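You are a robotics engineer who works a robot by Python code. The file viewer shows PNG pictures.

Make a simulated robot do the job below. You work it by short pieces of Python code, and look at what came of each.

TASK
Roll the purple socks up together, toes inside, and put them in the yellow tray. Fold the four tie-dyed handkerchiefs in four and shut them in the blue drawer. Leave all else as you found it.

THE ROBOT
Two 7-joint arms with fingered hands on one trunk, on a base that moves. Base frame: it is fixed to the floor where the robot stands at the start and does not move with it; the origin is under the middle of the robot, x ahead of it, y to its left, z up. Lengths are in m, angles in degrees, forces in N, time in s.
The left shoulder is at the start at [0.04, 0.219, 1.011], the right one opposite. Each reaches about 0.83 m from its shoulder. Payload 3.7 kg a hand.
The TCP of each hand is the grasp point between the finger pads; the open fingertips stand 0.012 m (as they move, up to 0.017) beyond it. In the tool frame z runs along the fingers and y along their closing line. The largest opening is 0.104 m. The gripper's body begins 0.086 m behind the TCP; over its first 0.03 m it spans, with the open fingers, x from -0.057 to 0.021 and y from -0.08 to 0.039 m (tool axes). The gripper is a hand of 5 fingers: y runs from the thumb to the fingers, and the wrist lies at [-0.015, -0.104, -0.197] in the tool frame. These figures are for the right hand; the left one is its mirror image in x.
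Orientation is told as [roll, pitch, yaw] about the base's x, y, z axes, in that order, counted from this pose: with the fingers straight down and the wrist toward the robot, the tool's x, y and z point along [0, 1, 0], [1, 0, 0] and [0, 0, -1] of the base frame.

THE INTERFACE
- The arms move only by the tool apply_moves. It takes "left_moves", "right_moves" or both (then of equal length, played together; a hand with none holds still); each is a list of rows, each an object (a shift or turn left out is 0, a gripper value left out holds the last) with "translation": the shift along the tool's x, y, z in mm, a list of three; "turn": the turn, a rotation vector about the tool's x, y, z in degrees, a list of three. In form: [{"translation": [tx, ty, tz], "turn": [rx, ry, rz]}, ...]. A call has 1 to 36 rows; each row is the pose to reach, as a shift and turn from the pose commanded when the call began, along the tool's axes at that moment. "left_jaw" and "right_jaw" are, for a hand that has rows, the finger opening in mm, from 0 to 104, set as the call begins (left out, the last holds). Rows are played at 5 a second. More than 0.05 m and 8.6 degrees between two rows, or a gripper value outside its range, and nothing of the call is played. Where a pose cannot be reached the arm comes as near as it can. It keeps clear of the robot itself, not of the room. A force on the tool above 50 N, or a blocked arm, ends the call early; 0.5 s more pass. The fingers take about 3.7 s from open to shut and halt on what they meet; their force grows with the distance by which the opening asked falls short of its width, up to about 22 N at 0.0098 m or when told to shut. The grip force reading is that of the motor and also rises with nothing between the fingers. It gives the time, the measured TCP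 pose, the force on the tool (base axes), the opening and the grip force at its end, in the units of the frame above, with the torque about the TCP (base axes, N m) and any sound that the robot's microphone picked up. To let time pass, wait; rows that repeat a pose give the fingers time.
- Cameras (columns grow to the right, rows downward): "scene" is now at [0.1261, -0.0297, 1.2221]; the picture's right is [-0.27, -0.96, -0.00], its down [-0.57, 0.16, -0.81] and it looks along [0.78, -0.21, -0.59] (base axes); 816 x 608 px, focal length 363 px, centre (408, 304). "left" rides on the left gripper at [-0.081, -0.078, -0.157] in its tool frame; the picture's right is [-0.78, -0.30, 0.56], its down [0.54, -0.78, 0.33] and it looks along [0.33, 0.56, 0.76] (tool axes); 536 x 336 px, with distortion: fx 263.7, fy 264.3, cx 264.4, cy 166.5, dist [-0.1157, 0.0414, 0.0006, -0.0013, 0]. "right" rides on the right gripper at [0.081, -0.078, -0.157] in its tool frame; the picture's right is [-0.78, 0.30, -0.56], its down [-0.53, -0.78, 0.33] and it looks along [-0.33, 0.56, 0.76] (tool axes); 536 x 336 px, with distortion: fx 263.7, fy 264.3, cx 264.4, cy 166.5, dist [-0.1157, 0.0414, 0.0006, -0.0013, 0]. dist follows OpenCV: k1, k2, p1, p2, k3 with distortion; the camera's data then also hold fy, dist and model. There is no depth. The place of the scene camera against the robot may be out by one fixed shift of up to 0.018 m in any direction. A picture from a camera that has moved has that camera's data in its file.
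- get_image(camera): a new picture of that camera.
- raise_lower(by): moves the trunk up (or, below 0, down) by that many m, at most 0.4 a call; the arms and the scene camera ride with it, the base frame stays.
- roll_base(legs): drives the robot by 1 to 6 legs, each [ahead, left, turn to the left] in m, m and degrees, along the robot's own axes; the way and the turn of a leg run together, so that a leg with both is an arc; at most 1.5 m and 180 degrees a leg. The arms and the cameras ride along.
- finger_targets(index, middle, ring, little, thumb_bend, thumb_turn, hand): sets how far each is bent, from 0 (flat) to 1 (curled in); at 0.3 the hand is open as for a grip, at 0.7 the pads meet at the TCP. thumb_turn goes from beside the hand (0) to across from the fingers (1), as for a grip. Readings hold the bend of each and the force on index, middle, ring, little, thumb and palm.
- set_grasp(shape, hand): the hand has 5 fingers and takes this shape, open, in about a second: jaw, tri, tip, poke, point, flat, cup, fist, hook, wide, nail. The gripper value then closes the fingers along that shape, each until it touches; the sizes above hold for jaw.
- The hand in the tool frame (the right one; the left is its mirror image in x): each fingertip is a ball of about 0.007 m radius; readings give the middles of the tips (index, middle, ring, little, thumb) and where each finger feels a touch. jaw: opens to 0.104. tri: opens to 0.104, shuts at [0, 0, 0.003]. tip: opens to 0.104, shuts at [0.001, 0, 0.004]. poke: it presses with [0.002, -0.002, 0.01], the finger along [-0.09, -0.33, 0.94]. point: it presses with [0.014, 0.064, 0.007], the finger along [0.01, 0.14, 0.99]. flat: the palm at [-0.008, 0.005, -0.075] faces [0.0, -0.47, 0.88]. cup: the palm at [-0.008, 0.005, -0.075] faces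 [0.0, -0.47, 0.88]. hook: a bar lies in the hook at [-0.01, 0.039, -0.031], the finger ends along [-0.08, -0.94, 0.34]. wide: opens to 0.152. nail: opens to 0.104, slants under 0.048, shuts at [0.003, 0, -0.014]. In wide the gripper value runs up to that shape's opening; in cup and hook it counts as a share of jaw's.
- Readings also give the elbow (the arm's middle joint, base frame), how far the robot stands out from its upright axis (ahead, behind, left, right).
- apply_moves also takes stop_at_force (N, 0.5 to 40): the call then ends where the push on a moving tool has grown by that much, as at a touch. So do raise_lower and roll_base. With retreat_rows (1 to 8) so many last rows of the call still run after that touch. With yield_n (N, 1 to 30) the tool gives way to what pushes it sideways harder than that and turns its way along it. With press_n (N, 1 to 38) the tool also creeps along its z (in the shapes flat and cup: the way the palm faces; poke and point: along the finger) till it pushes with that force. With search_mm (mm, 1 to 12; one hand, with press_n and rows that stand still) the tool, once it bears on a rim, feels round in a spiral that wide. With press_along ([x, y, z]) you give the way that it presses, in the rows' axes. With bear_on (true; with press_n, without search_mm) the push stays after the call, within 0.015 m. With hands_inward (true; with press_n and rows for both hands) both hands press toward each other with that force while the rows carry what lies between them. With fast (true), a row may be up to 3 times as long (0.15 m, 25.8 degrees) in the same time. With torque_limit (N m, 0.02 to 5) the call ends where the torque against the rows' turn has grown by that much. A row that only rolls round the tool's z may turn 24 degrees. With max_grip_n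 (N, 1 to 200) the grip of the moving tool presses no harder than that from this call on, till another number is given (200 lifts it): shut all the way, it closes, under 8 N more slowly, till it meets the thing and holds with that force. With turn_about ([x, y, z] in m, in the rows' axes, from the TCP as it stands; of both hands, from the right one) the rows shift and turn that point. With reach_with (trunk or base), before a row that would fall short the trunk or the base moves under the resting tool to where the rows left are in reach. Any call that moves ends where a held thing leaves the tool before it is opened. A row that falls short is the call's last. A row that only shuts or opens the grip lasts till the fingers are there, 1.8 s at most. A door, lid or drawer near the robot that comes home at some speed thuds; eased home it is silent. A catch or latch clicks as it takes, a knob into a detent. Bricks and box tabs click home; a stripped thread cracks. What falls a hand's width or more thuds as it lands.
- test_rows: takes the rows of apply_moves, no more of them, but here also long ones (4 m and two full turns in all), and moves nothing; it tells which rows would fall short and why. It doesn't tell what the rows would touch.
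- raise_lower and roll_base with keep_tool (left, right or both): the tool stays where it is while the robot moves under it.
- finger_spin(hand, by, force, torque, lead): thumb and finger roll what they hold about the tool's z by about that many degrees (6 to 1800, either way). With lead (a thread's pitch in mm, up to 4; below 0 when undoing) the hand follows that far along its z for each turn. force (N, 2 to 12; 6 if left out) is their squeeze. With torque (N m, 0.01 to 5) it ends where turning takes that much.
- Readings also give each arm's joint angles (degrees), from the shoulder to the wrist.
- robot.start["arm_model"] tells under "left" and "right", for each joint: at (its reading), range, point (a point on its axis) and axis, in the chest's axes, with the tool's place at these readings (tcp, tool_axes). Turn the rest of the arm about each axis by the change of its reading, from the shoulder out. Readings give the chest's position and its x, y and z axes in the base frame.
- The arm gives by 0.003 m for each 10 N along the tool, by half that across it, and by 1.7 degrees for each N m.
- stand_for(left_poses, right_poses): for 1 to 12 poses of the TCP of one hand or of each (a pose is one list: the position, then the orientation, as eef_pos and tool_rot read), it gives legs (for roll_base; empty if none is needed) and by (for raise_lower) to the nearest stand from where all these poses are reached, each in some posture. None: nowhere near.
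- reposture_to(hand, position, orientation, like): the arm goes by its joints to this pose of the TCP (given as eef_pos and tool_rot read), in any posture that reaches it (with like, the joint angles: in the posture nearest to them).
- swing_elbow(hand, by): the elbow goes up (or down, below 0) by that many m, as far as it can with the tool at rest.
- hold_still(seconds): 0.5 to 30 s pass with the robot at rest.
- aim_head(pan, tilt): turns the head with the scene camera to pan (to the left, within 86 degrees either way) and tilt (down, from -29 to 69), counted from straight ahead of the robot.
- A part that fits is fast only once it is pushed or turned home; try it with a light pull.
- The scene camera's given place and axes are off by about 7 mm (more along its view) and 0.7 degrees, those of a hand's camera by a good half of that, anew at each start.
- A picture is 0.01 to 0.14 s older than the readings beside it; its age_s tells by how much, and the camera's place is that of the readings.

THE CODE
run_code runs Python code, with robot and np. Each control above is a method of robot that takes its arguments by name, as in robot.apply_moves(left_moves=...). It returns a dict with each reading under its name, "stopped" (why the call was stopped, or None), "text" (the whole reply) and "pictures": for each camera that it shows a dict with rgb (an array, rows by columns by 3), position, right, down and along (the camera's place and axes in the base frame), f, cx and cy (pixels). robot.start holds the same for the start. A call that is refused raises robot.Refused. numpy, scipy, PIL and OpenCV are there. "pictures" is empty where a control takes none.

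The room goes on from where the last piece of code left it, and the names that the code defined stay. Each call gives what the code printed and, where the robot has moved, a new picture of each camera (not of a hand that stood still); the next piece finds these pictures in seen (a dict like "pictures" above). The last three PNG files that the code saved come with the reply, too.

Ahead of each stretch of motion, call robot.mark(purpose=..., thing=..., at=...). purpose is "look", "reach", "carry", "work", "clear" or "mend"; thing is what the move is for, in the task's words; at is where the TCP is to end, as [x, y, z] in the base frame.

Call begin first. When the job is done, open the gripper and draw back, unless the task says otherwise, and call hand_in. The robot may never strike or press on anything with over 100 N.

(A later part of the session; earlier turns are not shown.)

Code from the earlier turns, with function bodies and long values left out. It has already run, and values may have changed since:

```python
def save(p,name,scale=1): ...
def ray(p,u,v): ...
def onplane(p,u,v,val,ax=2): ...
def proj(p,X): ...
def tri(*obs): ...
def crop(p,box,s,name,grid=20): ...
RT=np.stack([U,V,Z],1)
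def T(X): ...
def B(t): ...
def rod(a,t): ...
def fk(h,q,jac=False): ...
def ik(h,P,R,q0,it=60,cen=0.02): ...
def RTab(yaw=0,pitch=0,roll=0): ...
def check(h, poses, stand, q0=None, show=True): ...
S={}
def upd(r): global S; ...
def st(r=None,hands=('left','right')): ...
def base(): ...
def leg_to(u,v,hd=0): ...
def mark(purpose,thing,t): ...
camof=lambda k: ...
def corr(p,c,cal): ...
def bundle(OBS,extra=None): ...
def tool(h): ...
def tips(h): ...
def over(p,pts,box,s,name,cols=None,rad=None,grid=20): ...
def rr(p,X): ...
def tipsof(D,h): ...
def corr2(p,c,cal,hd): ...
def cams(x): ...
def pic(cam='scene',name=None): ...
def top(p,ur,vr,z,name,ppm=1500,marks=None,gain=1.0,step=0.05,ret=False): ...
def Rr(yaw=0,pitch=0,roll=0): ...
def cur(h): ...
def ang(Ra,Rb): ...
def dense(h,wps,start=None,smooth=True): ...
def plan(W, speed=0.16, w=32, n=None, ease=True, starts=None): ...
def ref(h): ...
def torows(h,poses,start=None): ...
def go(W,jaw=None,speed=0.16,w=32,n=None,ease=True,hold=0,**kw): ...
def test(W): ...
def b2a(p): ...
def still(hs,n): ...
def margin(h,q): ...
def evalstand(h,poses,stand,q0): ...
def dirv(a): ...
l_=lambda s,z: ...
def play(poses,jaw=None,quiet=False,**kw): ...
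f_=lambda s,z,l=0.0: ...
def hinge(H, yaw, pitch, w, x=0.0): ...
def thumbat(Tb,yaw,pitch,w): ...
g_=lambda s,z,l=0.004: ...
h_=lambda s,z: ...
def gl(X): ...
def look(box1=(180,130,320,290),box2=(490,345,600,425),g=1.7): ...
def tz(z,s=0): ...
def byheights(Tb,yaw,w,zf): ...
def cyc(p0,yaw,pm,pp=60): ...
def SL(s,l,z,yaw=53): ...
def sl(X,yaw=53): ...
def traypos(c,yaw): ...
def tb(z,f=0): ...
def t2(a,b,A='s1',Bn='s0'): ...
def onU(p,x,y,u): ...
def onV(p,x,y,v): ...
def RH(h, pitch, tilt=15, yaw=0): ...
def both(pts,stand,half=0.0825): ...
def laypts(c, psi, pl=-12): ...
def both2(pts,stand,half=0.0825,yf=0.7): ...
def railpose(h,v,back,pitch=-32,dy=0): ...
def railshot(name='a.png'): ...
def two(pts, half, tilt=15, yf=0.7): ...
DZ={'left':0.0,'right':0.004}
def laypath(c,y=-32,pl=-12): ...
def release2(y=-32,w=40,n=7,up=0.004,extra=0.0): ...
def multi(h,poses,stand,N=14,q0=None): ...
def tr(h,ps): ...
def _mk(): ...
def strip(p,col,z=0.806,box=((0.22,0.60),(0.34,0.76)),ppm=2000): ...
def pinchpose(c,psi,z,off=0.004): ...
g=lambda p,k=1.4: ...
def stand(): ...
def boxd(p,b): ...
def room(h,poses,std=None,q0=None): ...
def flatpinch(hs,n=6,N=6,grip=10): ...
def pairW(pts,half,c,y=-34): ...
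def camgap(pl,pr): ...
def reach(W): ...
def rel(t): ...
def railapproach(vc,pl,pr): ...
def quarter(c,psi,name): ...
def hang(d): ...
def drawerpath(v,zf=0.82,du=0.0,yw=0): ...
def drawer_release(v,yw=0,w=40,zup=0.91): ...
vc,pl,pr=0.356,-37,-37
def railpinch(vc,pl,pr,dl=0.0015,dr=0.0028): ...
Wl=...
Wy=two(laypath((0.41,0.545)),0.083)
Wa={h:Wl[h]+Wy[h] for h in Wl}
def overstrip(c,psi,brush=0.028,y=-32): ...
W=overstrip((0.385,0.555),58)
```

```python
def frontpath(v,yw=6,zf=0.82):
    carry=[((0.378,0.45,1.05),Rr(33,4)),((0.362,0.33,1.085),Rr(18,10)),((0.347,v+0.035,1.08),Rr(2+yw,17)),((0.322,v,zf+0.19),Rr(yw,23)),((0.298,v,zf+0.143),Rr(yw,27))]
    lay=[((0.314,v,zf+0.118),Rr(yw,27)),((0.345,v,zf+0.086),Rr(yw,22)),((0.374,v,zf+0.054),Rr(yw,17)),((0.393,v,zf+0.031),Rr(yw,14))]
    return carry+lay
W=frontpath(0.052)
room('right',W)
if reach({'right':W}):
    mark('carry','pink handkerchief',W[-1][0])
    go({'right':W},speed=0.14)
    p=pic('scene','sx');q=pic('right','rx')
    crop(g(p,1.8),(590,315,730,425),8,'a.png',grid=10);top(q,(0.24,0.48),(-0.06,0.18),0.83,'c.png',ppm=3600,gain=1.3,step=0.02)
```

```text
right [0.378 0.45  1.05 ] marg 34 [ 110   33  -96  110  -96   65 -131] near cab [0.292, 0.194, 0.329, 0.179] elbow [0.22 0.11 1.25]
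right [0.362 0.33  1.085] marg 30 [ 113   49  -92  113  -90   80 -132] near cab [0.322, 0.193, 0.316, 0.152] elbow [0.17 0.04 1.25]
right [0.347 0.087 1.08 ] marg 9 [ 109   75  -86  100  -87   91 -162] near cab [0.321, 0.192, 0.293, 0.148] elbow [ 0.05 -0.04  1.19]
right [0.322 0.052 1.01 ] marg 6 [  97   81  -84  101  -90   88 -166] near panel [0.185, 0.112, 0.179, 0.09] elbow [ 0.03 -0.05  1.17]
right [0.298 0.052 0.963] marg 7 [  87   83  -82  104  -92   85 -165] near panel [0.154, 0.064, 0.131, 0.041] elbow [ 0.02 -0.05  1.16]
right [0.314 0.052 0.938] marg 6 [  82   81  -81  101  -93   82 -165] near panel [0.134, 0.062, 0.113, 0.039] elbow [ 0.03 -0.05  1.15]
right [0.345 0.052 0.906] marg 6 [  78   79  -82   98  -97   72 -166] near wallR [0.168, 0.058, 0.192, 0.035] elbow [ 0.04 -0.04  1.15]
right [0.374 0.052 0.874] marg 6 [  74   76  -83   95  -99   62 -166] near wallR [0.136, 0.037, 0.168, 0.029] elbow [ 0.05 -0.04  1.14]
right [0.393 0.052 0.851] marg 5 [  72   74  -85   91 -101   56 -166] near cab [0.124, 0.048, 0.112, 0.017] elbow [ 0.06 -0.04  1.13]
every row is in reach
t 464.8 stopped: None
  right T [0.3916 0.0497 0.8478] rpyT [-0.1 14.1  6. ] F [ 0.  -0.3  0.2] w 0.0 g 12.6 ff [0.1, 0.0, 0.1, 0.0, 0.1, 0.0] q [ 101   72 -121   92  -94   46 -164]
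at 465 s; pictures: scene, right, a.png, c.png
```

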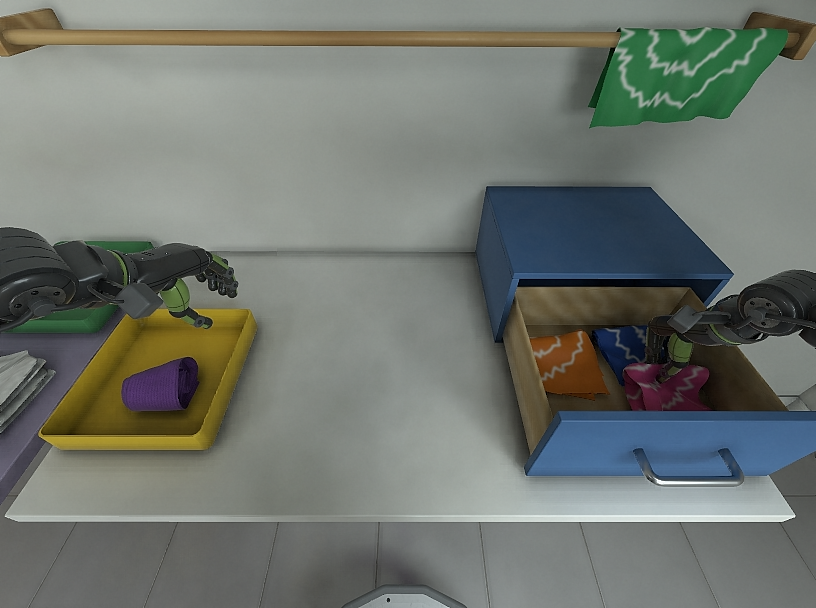

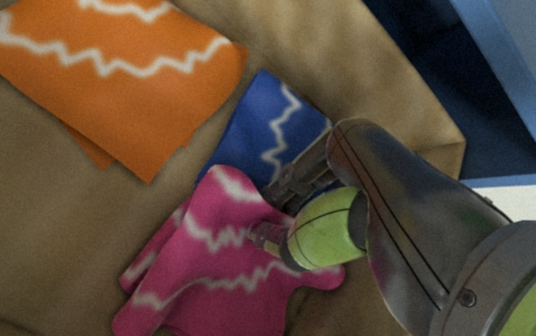

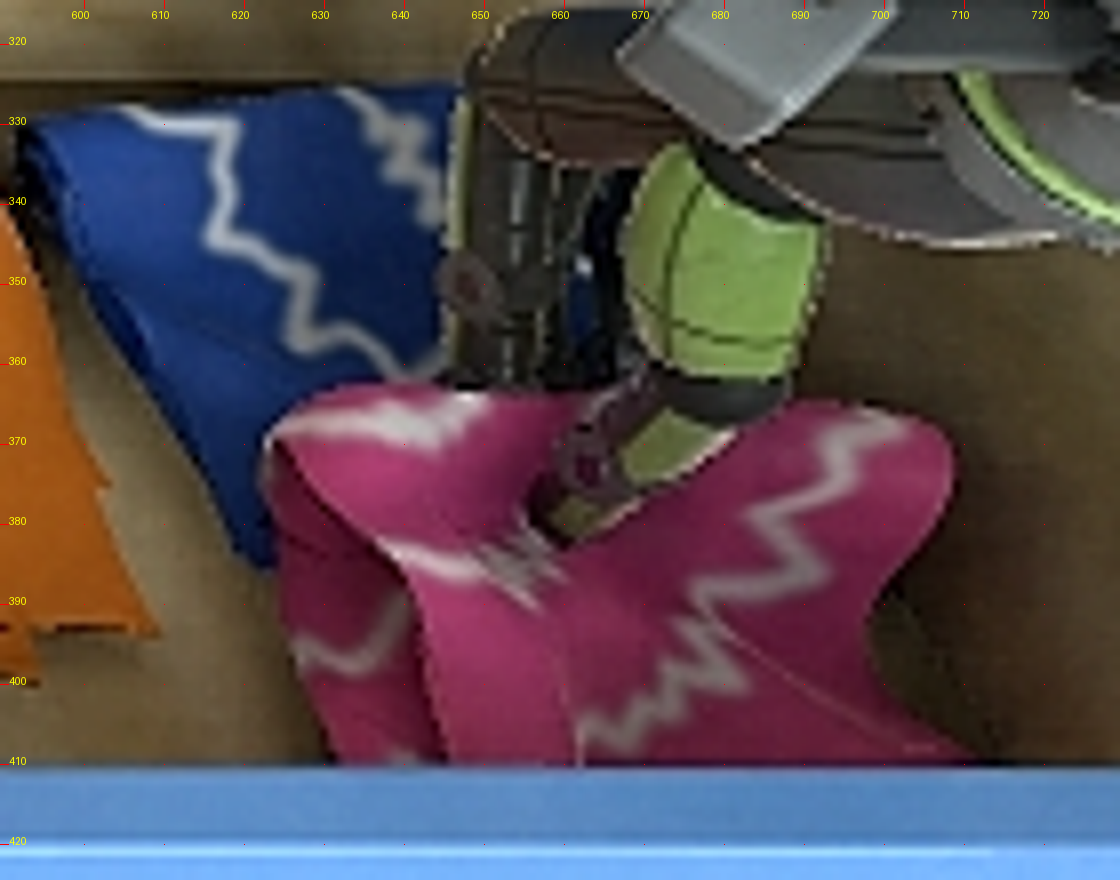

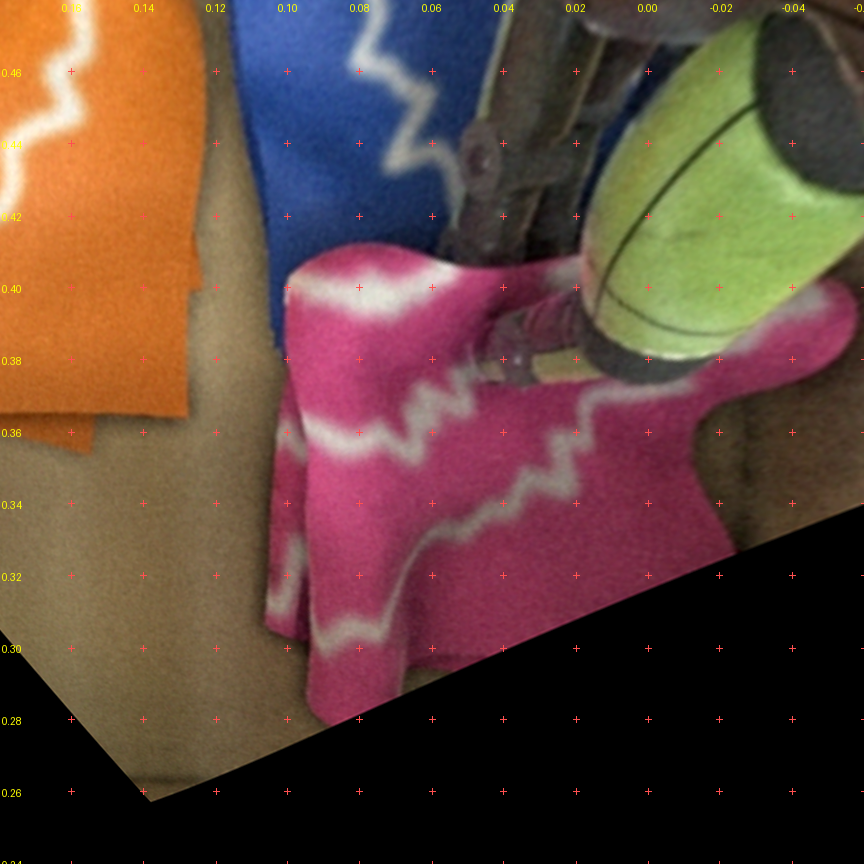

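```python
def drawer_release(v,yw=0,w=40,zup=0.915,p0=14):
    P,R=ref('right');rows=[]
    for i in range(1,8):
        wi=min(w,5.8*i)/1000;rows.append((P+[wi/2,0,0.0002*i],Rr(yw*(1-i/14),p0-(p0-4)*i/7)))
    play({'right':rows},jaw={'right':w},quiet=True)
    P,R=ref('right')
    go({'right':[(P+[0.004,0,0.026],Rr(yw/4,3)),((P[0]-0.02,v,zup),Rr(0,5))]},speed=0.12)
mark('clear','pink handkerchief',(0.39,0.055,0.92))
drawer_release(0.058,6,zup=0.925)
p=pic('scene','sx');q=pic('right','rx')
crop(g(p,1.8),(590,315,730,425),8,'a.png',grid=10);crop(g(q,1.4),(110,130,330,336),5,'b.png',grid=10);top(q,(0.24,0.48),(-0.06,0.18),0.83,'c.png',ppm=3600,gain=1.3,step=0.02)
```

```text
t 467.9 stopped: None
  right T [0.3916 0.0559 0.9222] rpyT [ 0.   5.  -0.2] F [-0.6  0.3  0.2] w 0.04 g 0.1 ff [0.1, 0.0, 0.0, 0.1, 0.0, 0.1] q [ 107   80 -115  103 -104   52 -151]
at 468 s; pictures: scene, right, a.png, b.png, c.png
```

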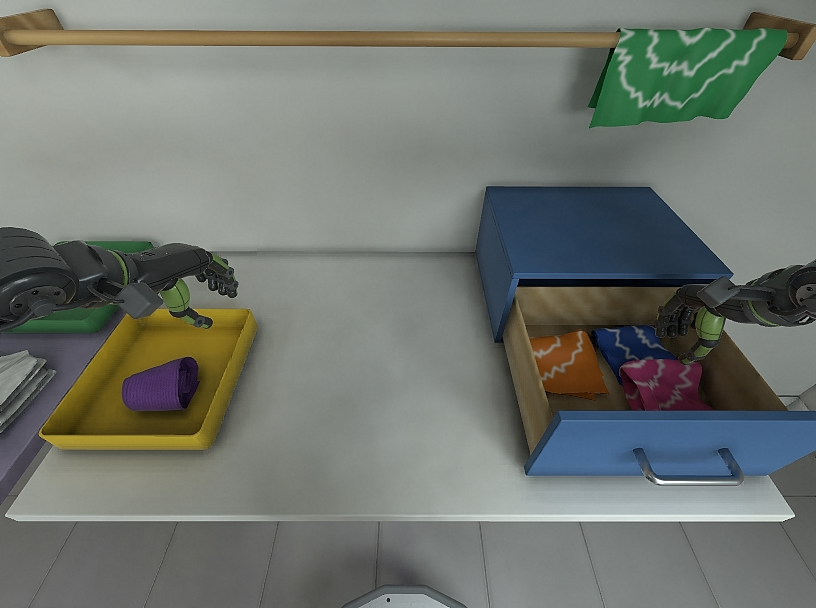

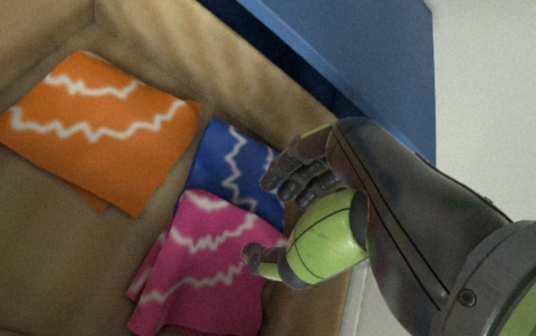

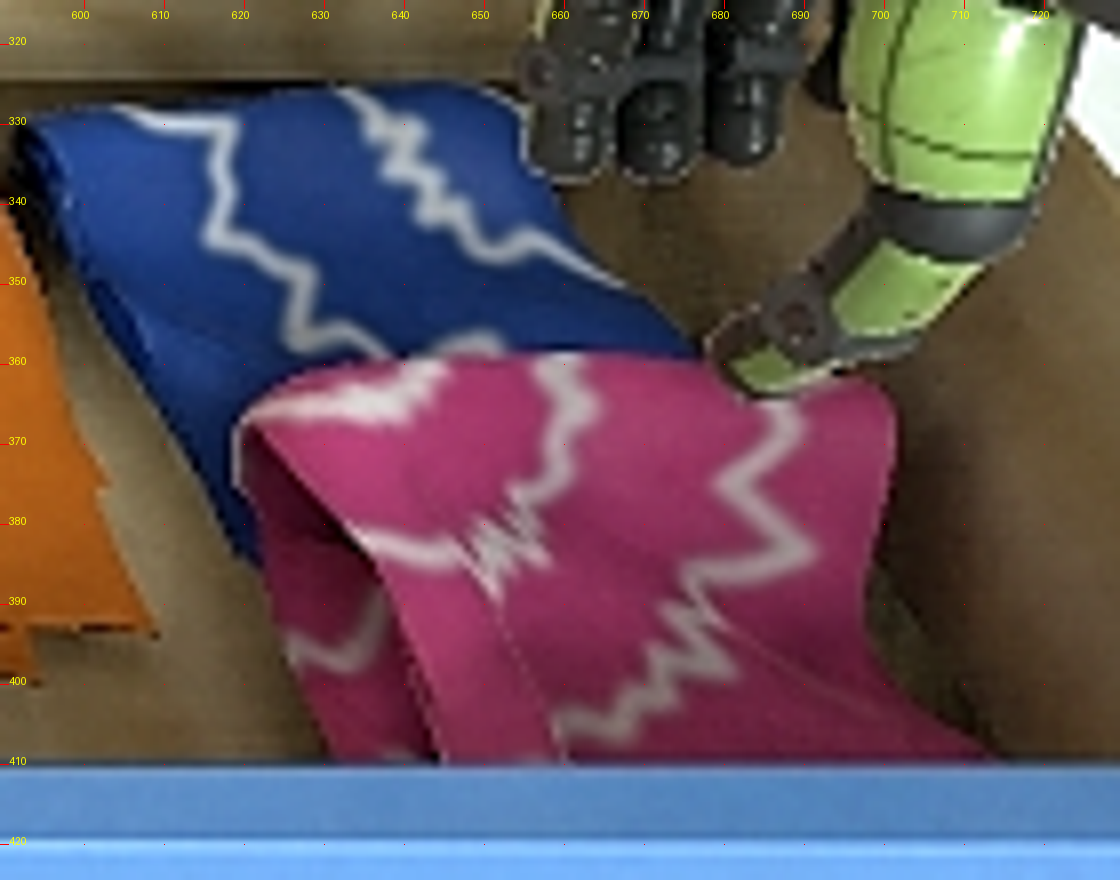

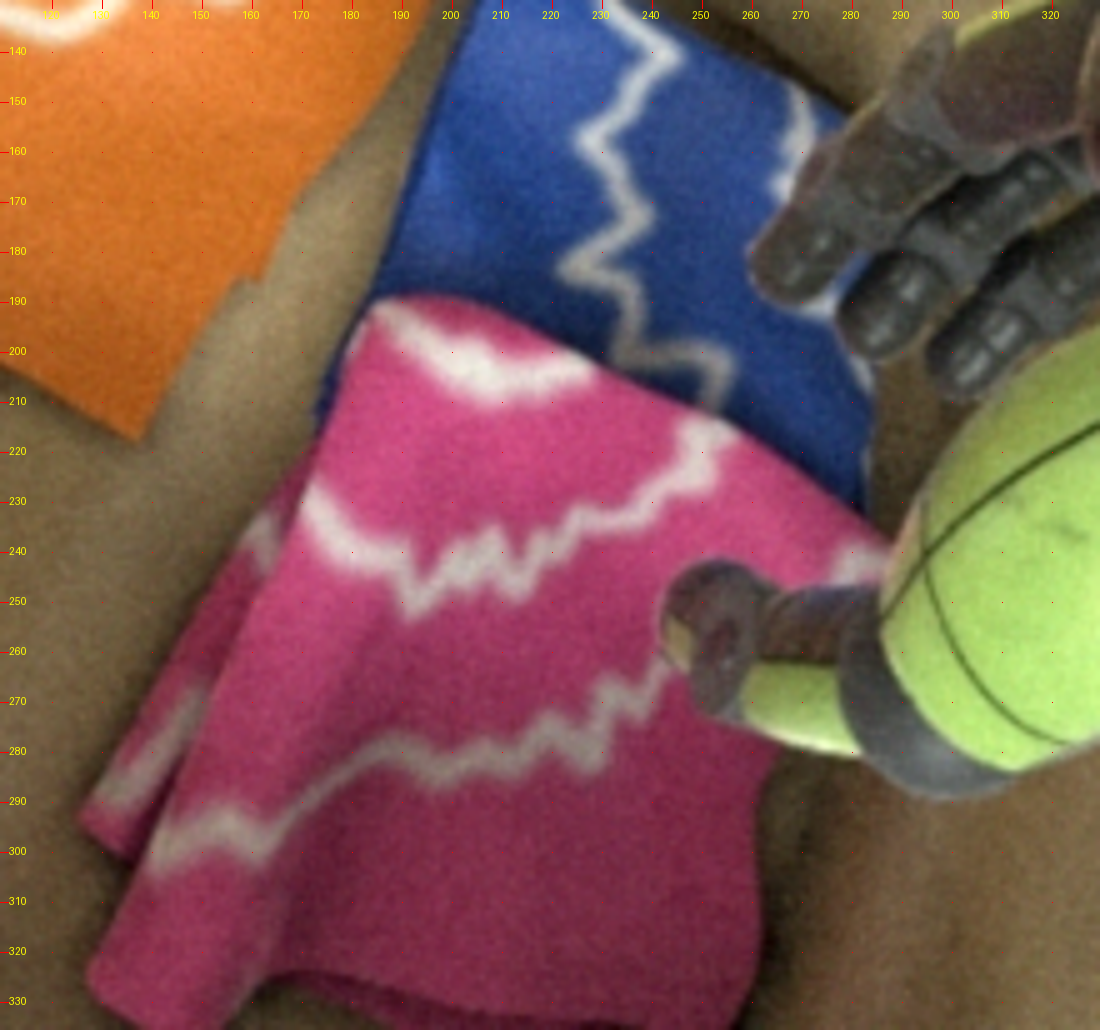

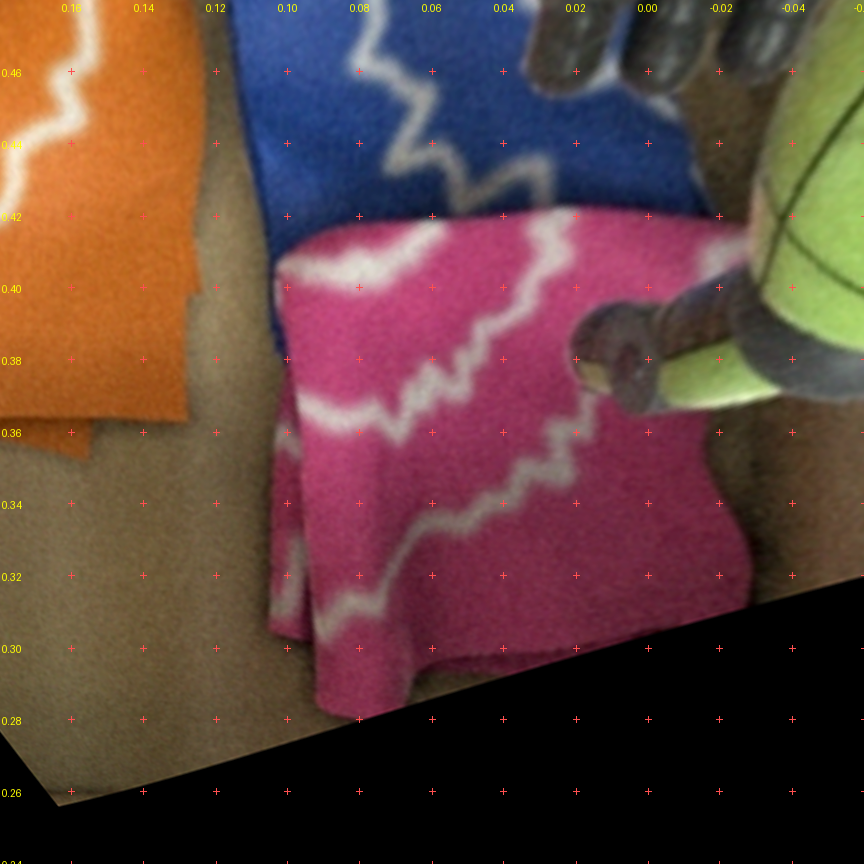

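```python
pairs={'ring1 left':((621,367),(186,191)),'ring1 mid':((637,366),(209,206)),'ring2 far':((660,360),(252,214)),'ring2 left':((635,381),(173,229)),'ring2 dip':((651,389),(193,251)),'ring3 far':((687,366),(281,243)),'ring3 a':((667,407),(198,285)),'ring3 b':((681,400),(228,282))}
for k,(a,b) in pairs.items():
    X,e=tri(('sx',*a),('rx',*b));print(k,np.round(T(X),3),e)
```

```text
ring1 left [0.403 0.102 0.839] [0.0014, 0.0014]
ring1 mid [0.4   0.077 0.845] [0.0006, 0.0006]
ring2 far [0.415 0.031 0.843] [0.0018, 0.0018]
ring2 left [0.366 0.099 0.852] [0.0001, 0.0001]
ring2 dip [0.358 0.071 0.841] [0.0005, 0.0005]
ring3 far [ 0.406 -0.017  0.836] [0.0003, 0.0003]
ring3 a [0.334 0.048 0.825] [0.0001, 0.0001]
ring3 b [0.347 0.02  0.825] [0.001, 0.001]
at 468 s; pictures: none, as the robot has not moved
```

```python
W=[((0.368,0.072,0.90),Rr(0,6)),((0.356,0.079,0.875),Rr(0,6)),((0.361,0.088,0.858),Rr(0,5)),((0.366,0.095,0.841),Rr(0,4))]
room('right',W)
if reach({'right':W}):
    mark('work','pink handkerchief',W[-1][0])
    go({'right':W},jaw={'right':62},speed=0.06)
    play(still(['right'],3),press_n=4)
    mark('clear','pink handkerchief',(0.375,0.12,1.0))
    go({'right':[((0.367,0.095,0.87),Rr(0,4)),((0.372,0.10,0.93),Rr(0,4)),((0.375,0.12,0.99),Rr(0,0))]},speed=0.13)
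    p=pic('scene','sx');q=pic('right','rx')
    crop(g(p,1.8),(590,315,730,425),8,'a.png',grid=10);top(q,(0.24,0.54),(-0.05,0.29),0.826,'c.png',ppm=2800,gain=1.4,step=0.02)
```

```text
right [0.368 0.072 0.9  ] marg 24 [  83   83  -93  109 -110   54 -148] near wallR [0.158, 0.068, 0.198, 0.051] elbow [ 0.02 -0.05  1.15]
right [0.356 0.079 0.875] marg 28 [  72   84  -85  111 -115   51 -144] near panel [0.06, 0.036, 0.043, 0.054] elbow [ 0.01 -0.05  1.15]
right [0.361 0.088 0.858] marg 31 [  66   82  -83  111 -119   49 -140] near panel [0.043, 0.028, 0.031, 0.059] elbow [ 0.02 -0.05  1.14]
right [0.366 0.095 0.841] marg 33 [  62   80  -82  110 -124   47 -137] near panel [0.026, 0.02, 0.023, 0.063] elbow [ 0.03 -0.05  1.13]
every row is in reach
t 470.4 stopped: None
  right T [0.3656 0.0934 0.8393] rpyT [ 0.   4.  -0.1] F [-0.  -1.   3.6] w 0.0616 g 0.1 ff [0.1, 0.0, 0.0, 0.1, 0.1, 0.0] q [  97   79 -121  110 -124   41 -131]
t 471.3 stopped: None
  right T [0.3656 0.0934 0.8396] rpyT [-0.1  3.9 -0.1] F [-0.7 -1.   4.5] w 0.0616 g 0.1 ff [0.0, 0.0, 0.1, 0.1, 0.1, 0.1] q [  97   79 -121  110 -124   41 -131]
t 473.2 stopped: None
  right T [0.3747 0.1198 0.9882] rpyT [-0.   0.2 -0.1] F [-0.3 -0.3 -0.1] w 0.0622 g 0.0 ff [0.0, 0.0, 0.1, 0.0, 0.0, 0.0] q [ 110   82 -107  118 -110   62 -138]
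at 473 s; pictures: scene, right, a.png, c.png
```

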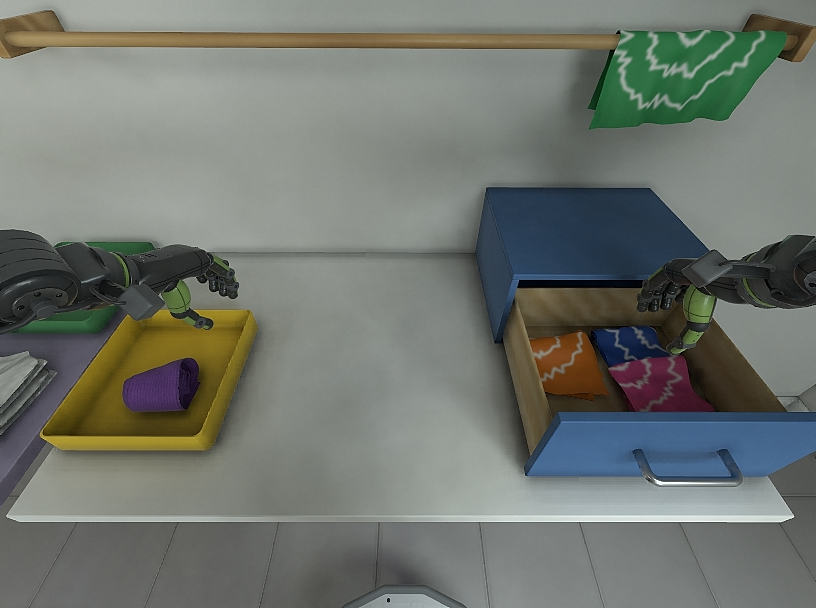

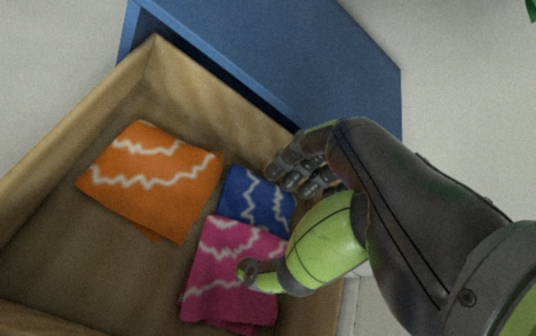

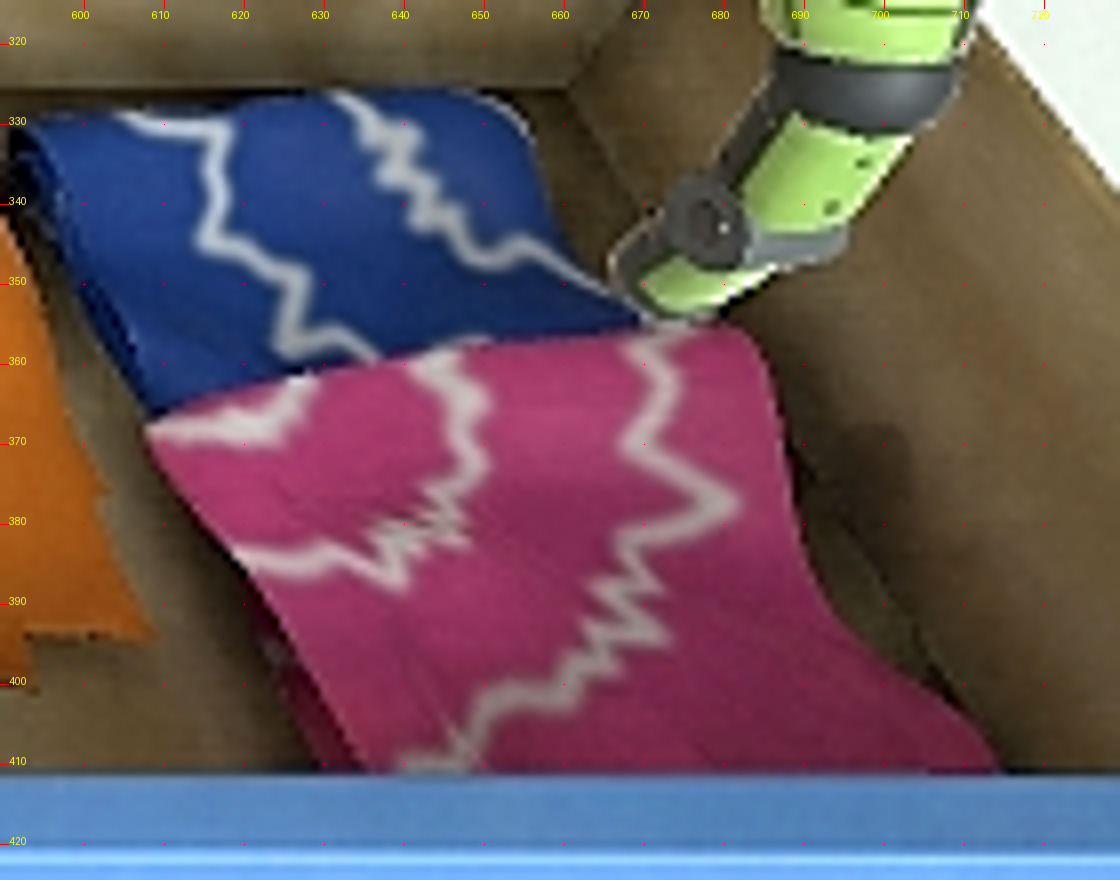

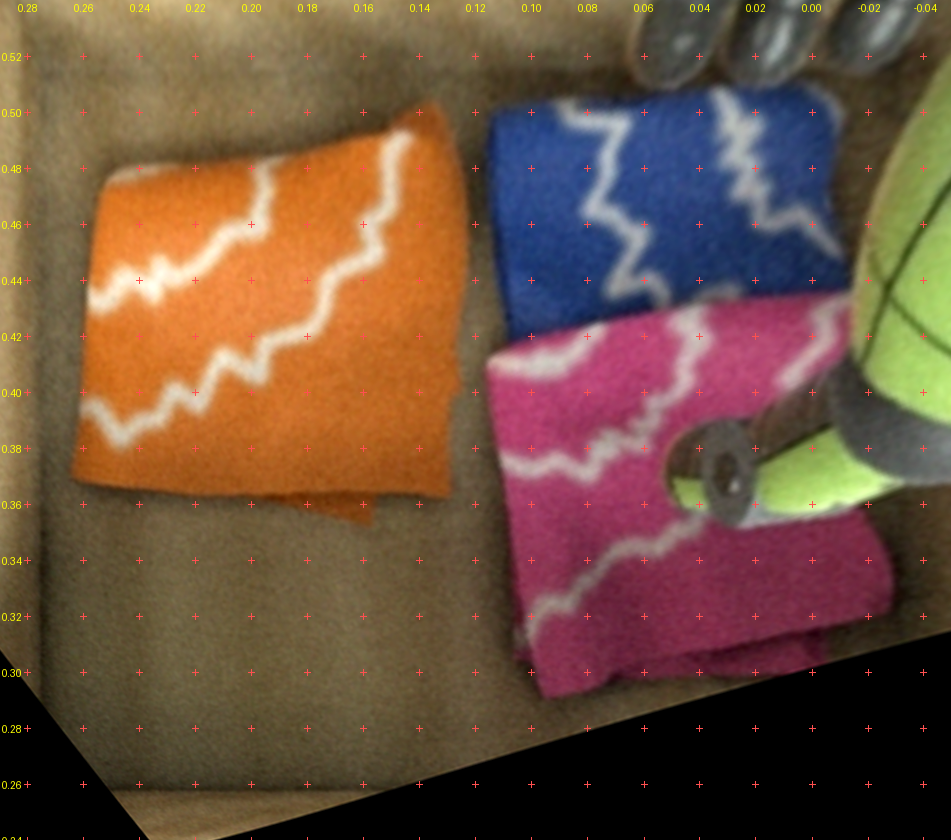

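```python
crop(g(p,1.2),(570,0,816,150),5,'a.png',grid=10)
for n,(x,y,u) in {'top L':(620,31,0.672),'top R':(786,32,0.672),'front L':(589,129,0.655),'front R':(727,120,0.655),'back L':(588,109,0.69),'rail end':(797,42,0.672),'bracket a':(806,24,0.655),'bracket wall':(752,14,0.775)}.items():
    o,d_=ray(p,x,y);o=T(o);d_=RT.T@d_;X=o+d_*(u-o[0])/d_[0];print(n,np.round(X,3))
print(base())
```

```text
top L [0.672 0.174 1.27 ]
top R [ 0.672 -0.06   1.27 ]
front L [0.655 0.178 1.144]
front R [ 0.655 -0.036  1.159]
back L [0.69  0.175 1.163]
rail end [ 0.672 -0.084  1.258]
bracket a [ 0.655 -0.066  1.281]
bracket wall [ 0.775 -0.075  1.277]
(array([-0.0812,  0.4764]), 0.10000000000000142, 1.162)
at 473 s; pictures: a.png
```

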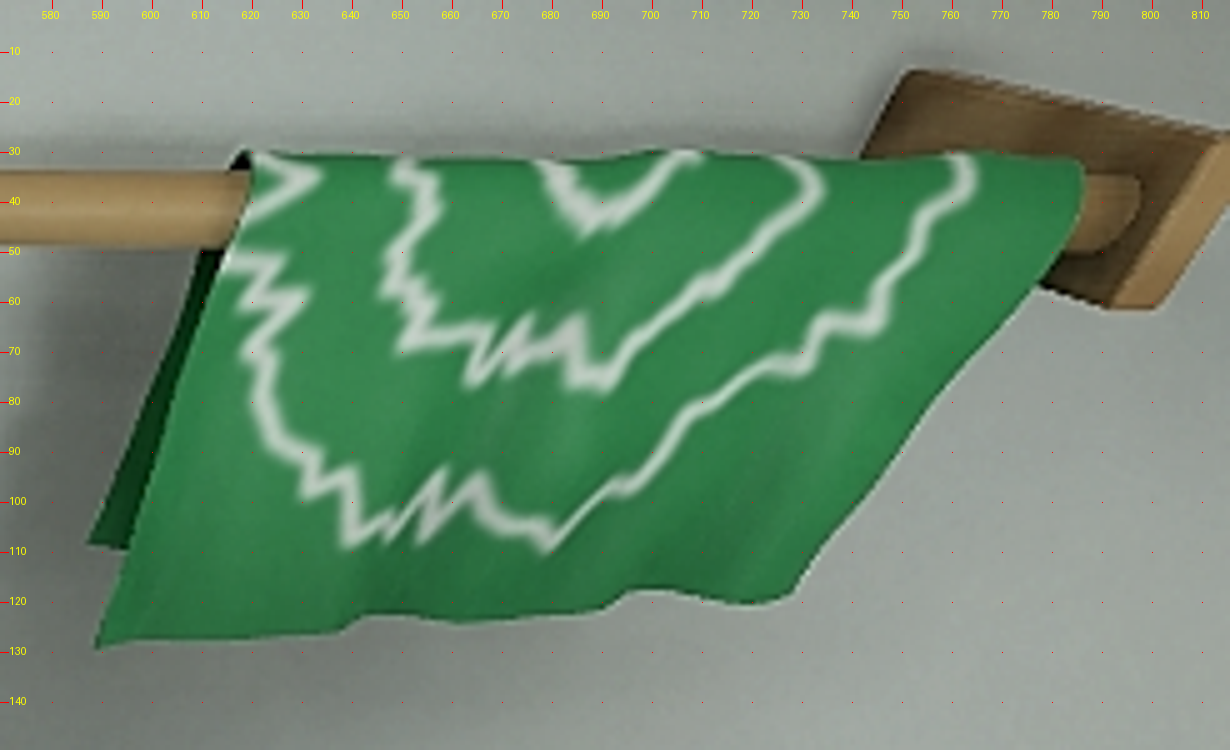

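```python
DZ['right']=0.001
pl,pr=-41,-22
dv=0.297;vl,vr=0.146,-0.012
W={'left':[((0.43,0.69,1.08),RH('left',-18,5,-13)),((0.49,0.53,1.24),RH('left',-31,12,-4)),((0.545,vl+dv,1.31),RH('left',-38))],
   'right':[((0.385,0.16,1.09),RH('right',-8,4)),((0.47,0.245,1.25),RH('right',-18,12)),((0.555,vr+dv,1.325),RH('right',pr))]}
Wg={'left':[railpose('left',vl+dv,b,pl) for b in(0.055,-0.002)],'right':[railpose('right',vr+dv,b,pr) for b in(0.055,-0.002)]}
print([float(camgap(a,b)) for a,b in zip(W['left']+Wg['left'],W['right']+Wg['right'])])
if reach({h:W[h]+Wg[h] for h in W}):
    mark('reach','green handkerchief',railpose('right',vr,0,pr)[0])
    go(W,jaw={'left':46,'right':46},speed=0.22)
    b=base()[0];leg=leg_to(b[0],b[1]-dv,0);print(leg)
    r=robot.roll_base(legs=[leg] if np.ndim(leg)==1 else leg);CMD={};st(r);print(base())
```

```text
[0.364, 0.147, 0.049, 0.055, 0.044]
every row is in reach
t 477.0 stopped: None
  left T [0.5451 0.4431 1.3095] rpyT [-15.1 -38.2  -0.1] F [-0.3  0.1 -0.3] w 0.0447 g 0.1 ff [0.0, 0.0, 0.0, 0.1, 0.0, 0.0] q [ 104   13  -64   82 -143   74 -114]
  right T [0.5569 0.2844 1.3212] rpyT [ 14.9 -21.7  -0. ] F [-1.   0.3  0.7] w 0.0457 g 0.1 ff [0.1, 0.1, 0.0, 0.0, 0.0, 0.0] q [ 126   38  -92   70  -92   62 -141]
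[-0.0002591813939201375, -0.2969999246071847, -0.10000000000000142]
t 479.7 stopped: None
  left T [0.5441 0.1425 1.3098] rpyT [-15.  -38.2  -0.4] F [-0.7  0.1 -0.1] w 0.0447 g 0.0 ff [0.0, 0.0, 0.0, 0.1, 0.0, 0.0] q [ 104   13  -64   82 -143   74 -114]
  right T [ 0.5549 -0.0167  1.3211] rpyT [ 15.  -21.7  -0.3] F [-0.8 -0.1  0.6] w 0.0457 g 0.2 ff [0.0, 0.0, 0.1, 0.1, 0.0, 0.0] q [ 126   38  -92   70  -92   62 -141]
(array([-0.0818,  0.1781]), -0.1999999999999993, 1.1591)
at 480 s; pictures: scene, right, left
```

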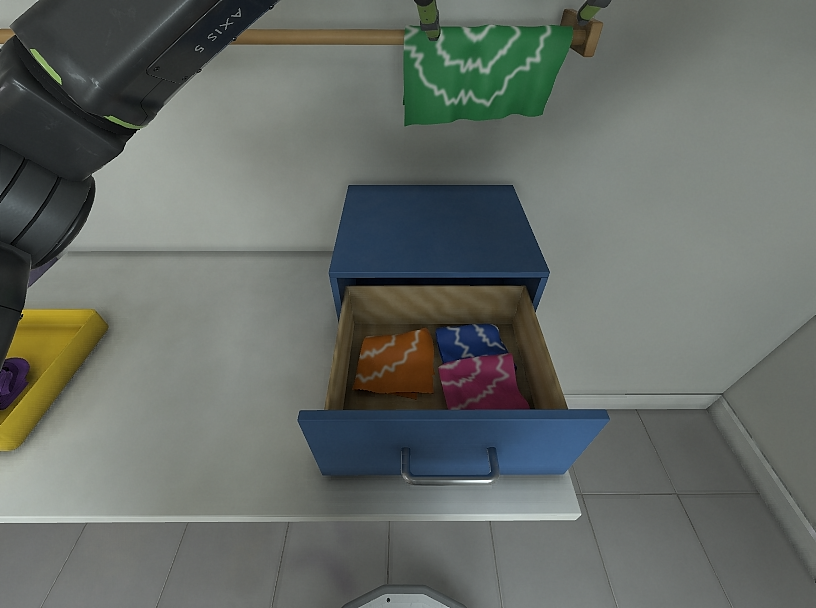

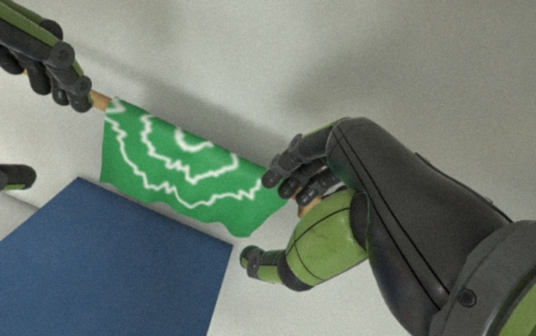

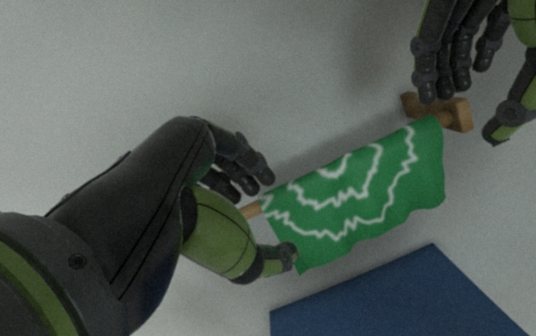

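```python
p=pic('scene','sx')
for n,(x,y,u) in {'top L':(404,30,0.668),'top R':(574,30,0.668),'front L':(404,126,0.655),'front R':(543,116,0.655),'back L':(402,104,0.69),'bracket inner front':(591,22,0.652)}.items():
    o,d_=ray(p,x,y);o=T(o);d_=RT.T@d_;X=o+d_*(u-o[0])/d_[0];print(n,np.round(X,3))
W={'left':[((0.59,vl,1.318),RH('left',pl)),railpose('left',vl,0.055,pl)],'right':[((0.605,vr,1.332),RH('right',pr)),railpose('right',vr,0.055,pr)]}
if reach(W):
    go(W,speed=0.14)
    railshot()
```

```text
top L [0.668 0.175 1.266]
top R [ 0.668 -0.062  1.266]
front L [0.655 0.176 1.143]
front R [ 0.655 -0.044  1.159]
back L [0.69  0.179 1.165]
bracket inner front [ 0.652 -0.076  1.278]
every row is in reach
t 481.8 stopped: None
  left T [0.6353 0.1472 1.3017] rpyT [-15.3 -40.9   0. ] F [-0.3  0.2 -0.2] w 0.0447 g 0.0 ff [0.0, 0.0, 0.0, 0.0, 0.0, 0.0] q [ 105    7  -70   59 -142   56 -120]
  right T [ 0.651  -0.0099  1.3126] rpyT [ 15.  -22.   -0.2] F [-0.7  0.2  0.5] w 0.0457 g 0.1 ff [0.1, 0.0, 0.1, 0.1, 0.0, 0.0] q [ 118   18  -88   31  -86   58 -163]
at 482 s; pictures: scene, right, left, a.png
```

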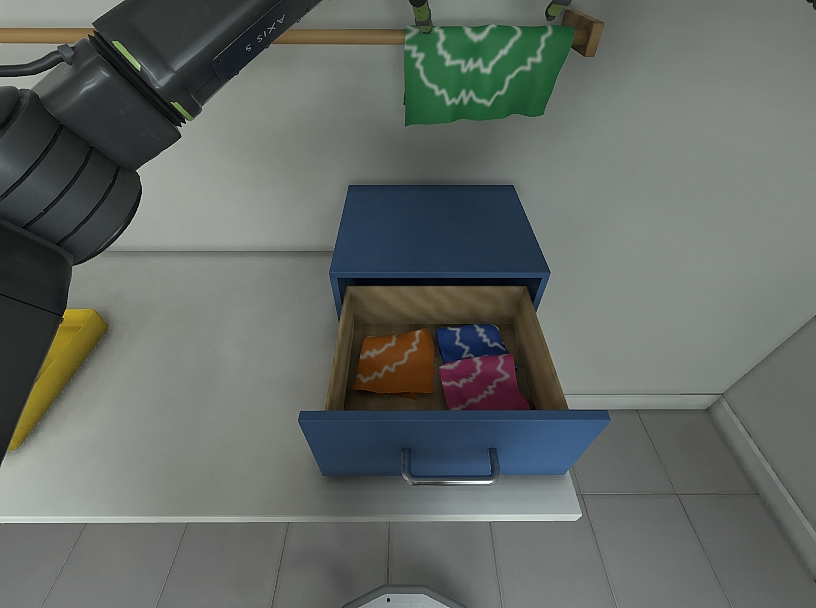

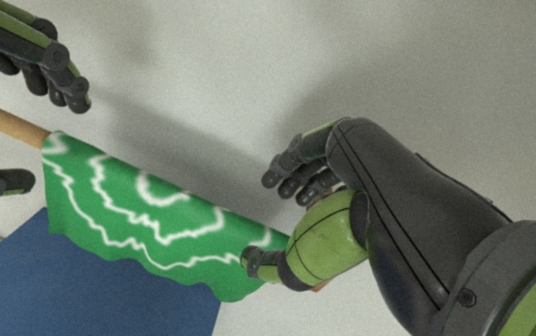

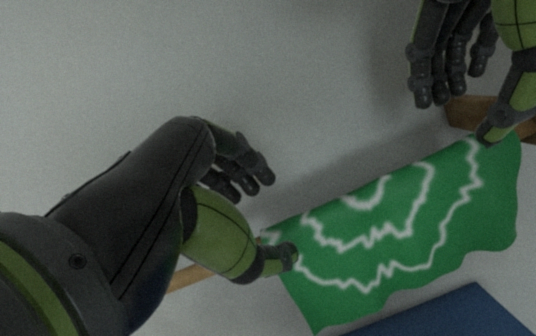

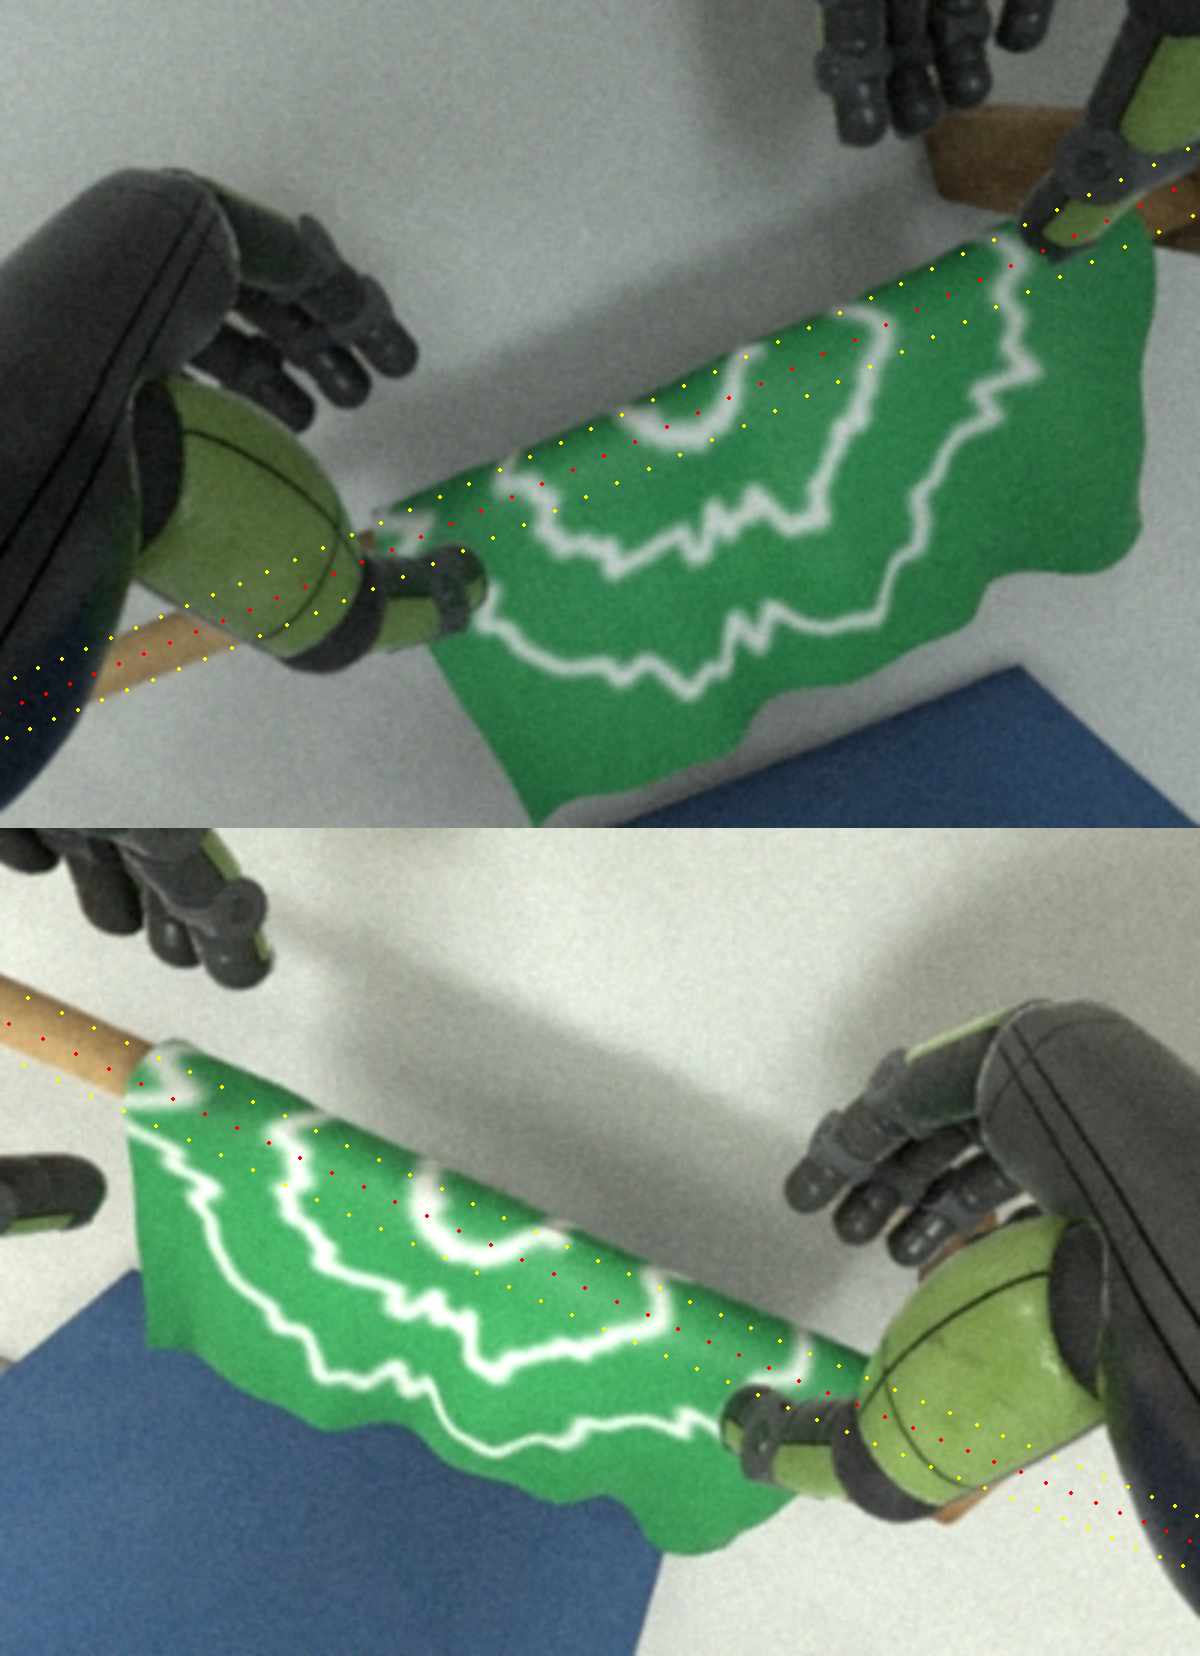

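```python
def railpinch2(vl,vr,pl,pr,dl=0.0015,dr=0.0035):
    HS=(('left',vl,pl,dl),('right',vr,pr,dr))
    Wd={h:[railpose(h,v,-0.002,p_,d_)] for h,v,p_,d_ in HS}
    if not reach(Wd): return
    r=go(Wd,speed=0.08)
    if max(np.linalg.norm(S[h+'_wrist_force']) for h in Wd)>8: print('force');return
    play(still(['left','right'],5),jaw={'left':0,'right':0},max_grip_n=10)
    backs=list(np.linspace(0.0005,0.006,3))+list(np.linspace(0.0075,0.024,14))+[0.026,0.029,0.033,0.038]
    play({h:[railpose(h,v,b,p_,d_) for b in backs] for h,v,p_,d_ in HS})
vl,vr=0.144,-0.011
railpinch2(vl,vr,pl,pr)
```

```text
every row is in reach
t 483.8 stopped: None
  left T [0.6747 0.1447 1.2593] rpyT [-15.3 -40.9   0. ] F [-0.4  0.1 -0.2] w 0.0447 g 0.1 ff [0.1, 0.0, 0.0, 0.0, 0.0, 0.0] q [ 101    4  -72   50 -144   47 -122]
  right T [ 0.6757 -0.0096  1.2608] rpyT [ 15.  -22.   -0.3] F [-0.8 -0.1  0.5] w 0.0457 g 0.1 ff [0.0, 0.1, 0.0, 0.0, 0.0, 0.0] q [ 113   18  -88   32  -87   52 -163]
t 487.0 stopped: None
  left T [0.6763 0.145  1.2599] rpyT [-15.1 -40.9  -0.3] F [ 5.  -0.3  1.4] w 0.0056 g 10.0 ff [0.6, 0.0, 0.4, 2.1, 0.4, 0.0] q [ 101    4  -72   50 -144   47 -122]
  right T [ 0.6776 -0.0095  1.2603] rpyT [ 15.  -21.8   0.4] F [ 5.1 -0.5  2.5] w 0.0045 g 10.4 ff [0.1, 0.2, 0.0, 0.0, 0.2, 0.0] q [ 113   18  -88   32  -86   53 -164]
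t 492.3 stopped: None
  left T [0.6476 0.1443 1.2903] rpyT [-15.3 -40.9   0. ] F [-0.2 -0.2 -0.2] w 0.0 g 7.3 ff [0.0, 0.0, 0.0, 0.0, 0.1, 0.0] q [ 104    6  -71   56 -142   53 -120]
  right T [ 0.6598 -0.0091  1.2988] rpyT [ 15.  -22.    0.2] F [-0.6  0.3  0.7] w 0.0 g 10.1 ff [0.0, 0.0, 0.1, 0.0, 0.0, 0.0] q [ 117   17  -87   30  -86   57 -165]
at 492 s; pictures: scene, right, left
```

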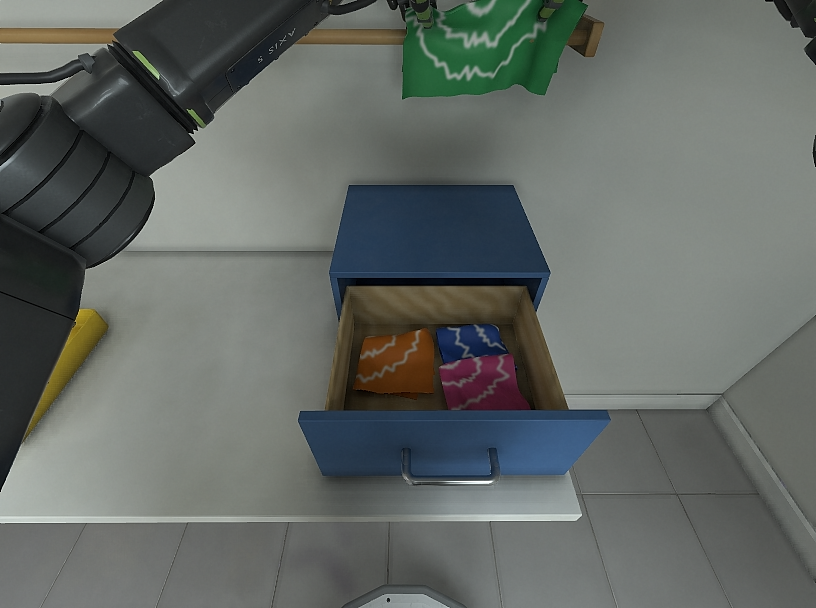

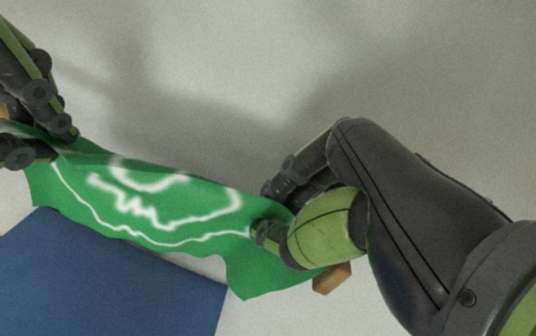

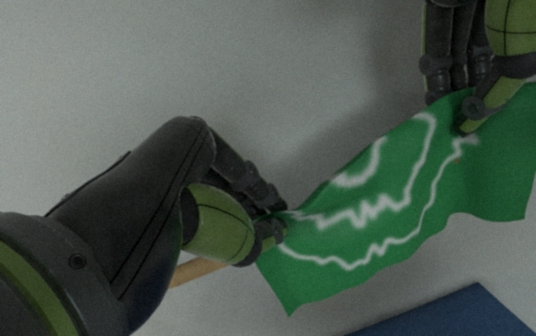

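```python
p=pic('scene','sx');q=pic('right','rx');l=pic('left','lx')
crop(g(q,1.2),(0,80,140,230),7,'a.png');crop(g(l,1.6),(220,150,380,320),6,'b.png');crop(g(p,1.2),(385,0,505,110),8,'c.png')
print(np.round(S['left_fingertips'],4),S['left_bend'],S['left_gripper_force'])
```

```text
[[-0.0061  0.0017  0.0035]
 [ 0.0114  0.0019  0.0032]
 [ 0.0268 -0.0009  0.0006]
 [ 0.0422  0.0078 -0.0122]
 [ 0.0001 -0.0119  0.003 ]] [0.7, 0.71, 0.72, 0.7, 0.67, 1.0] 7.3
at 493 s; pictures: a.png, b.png, c.png
```

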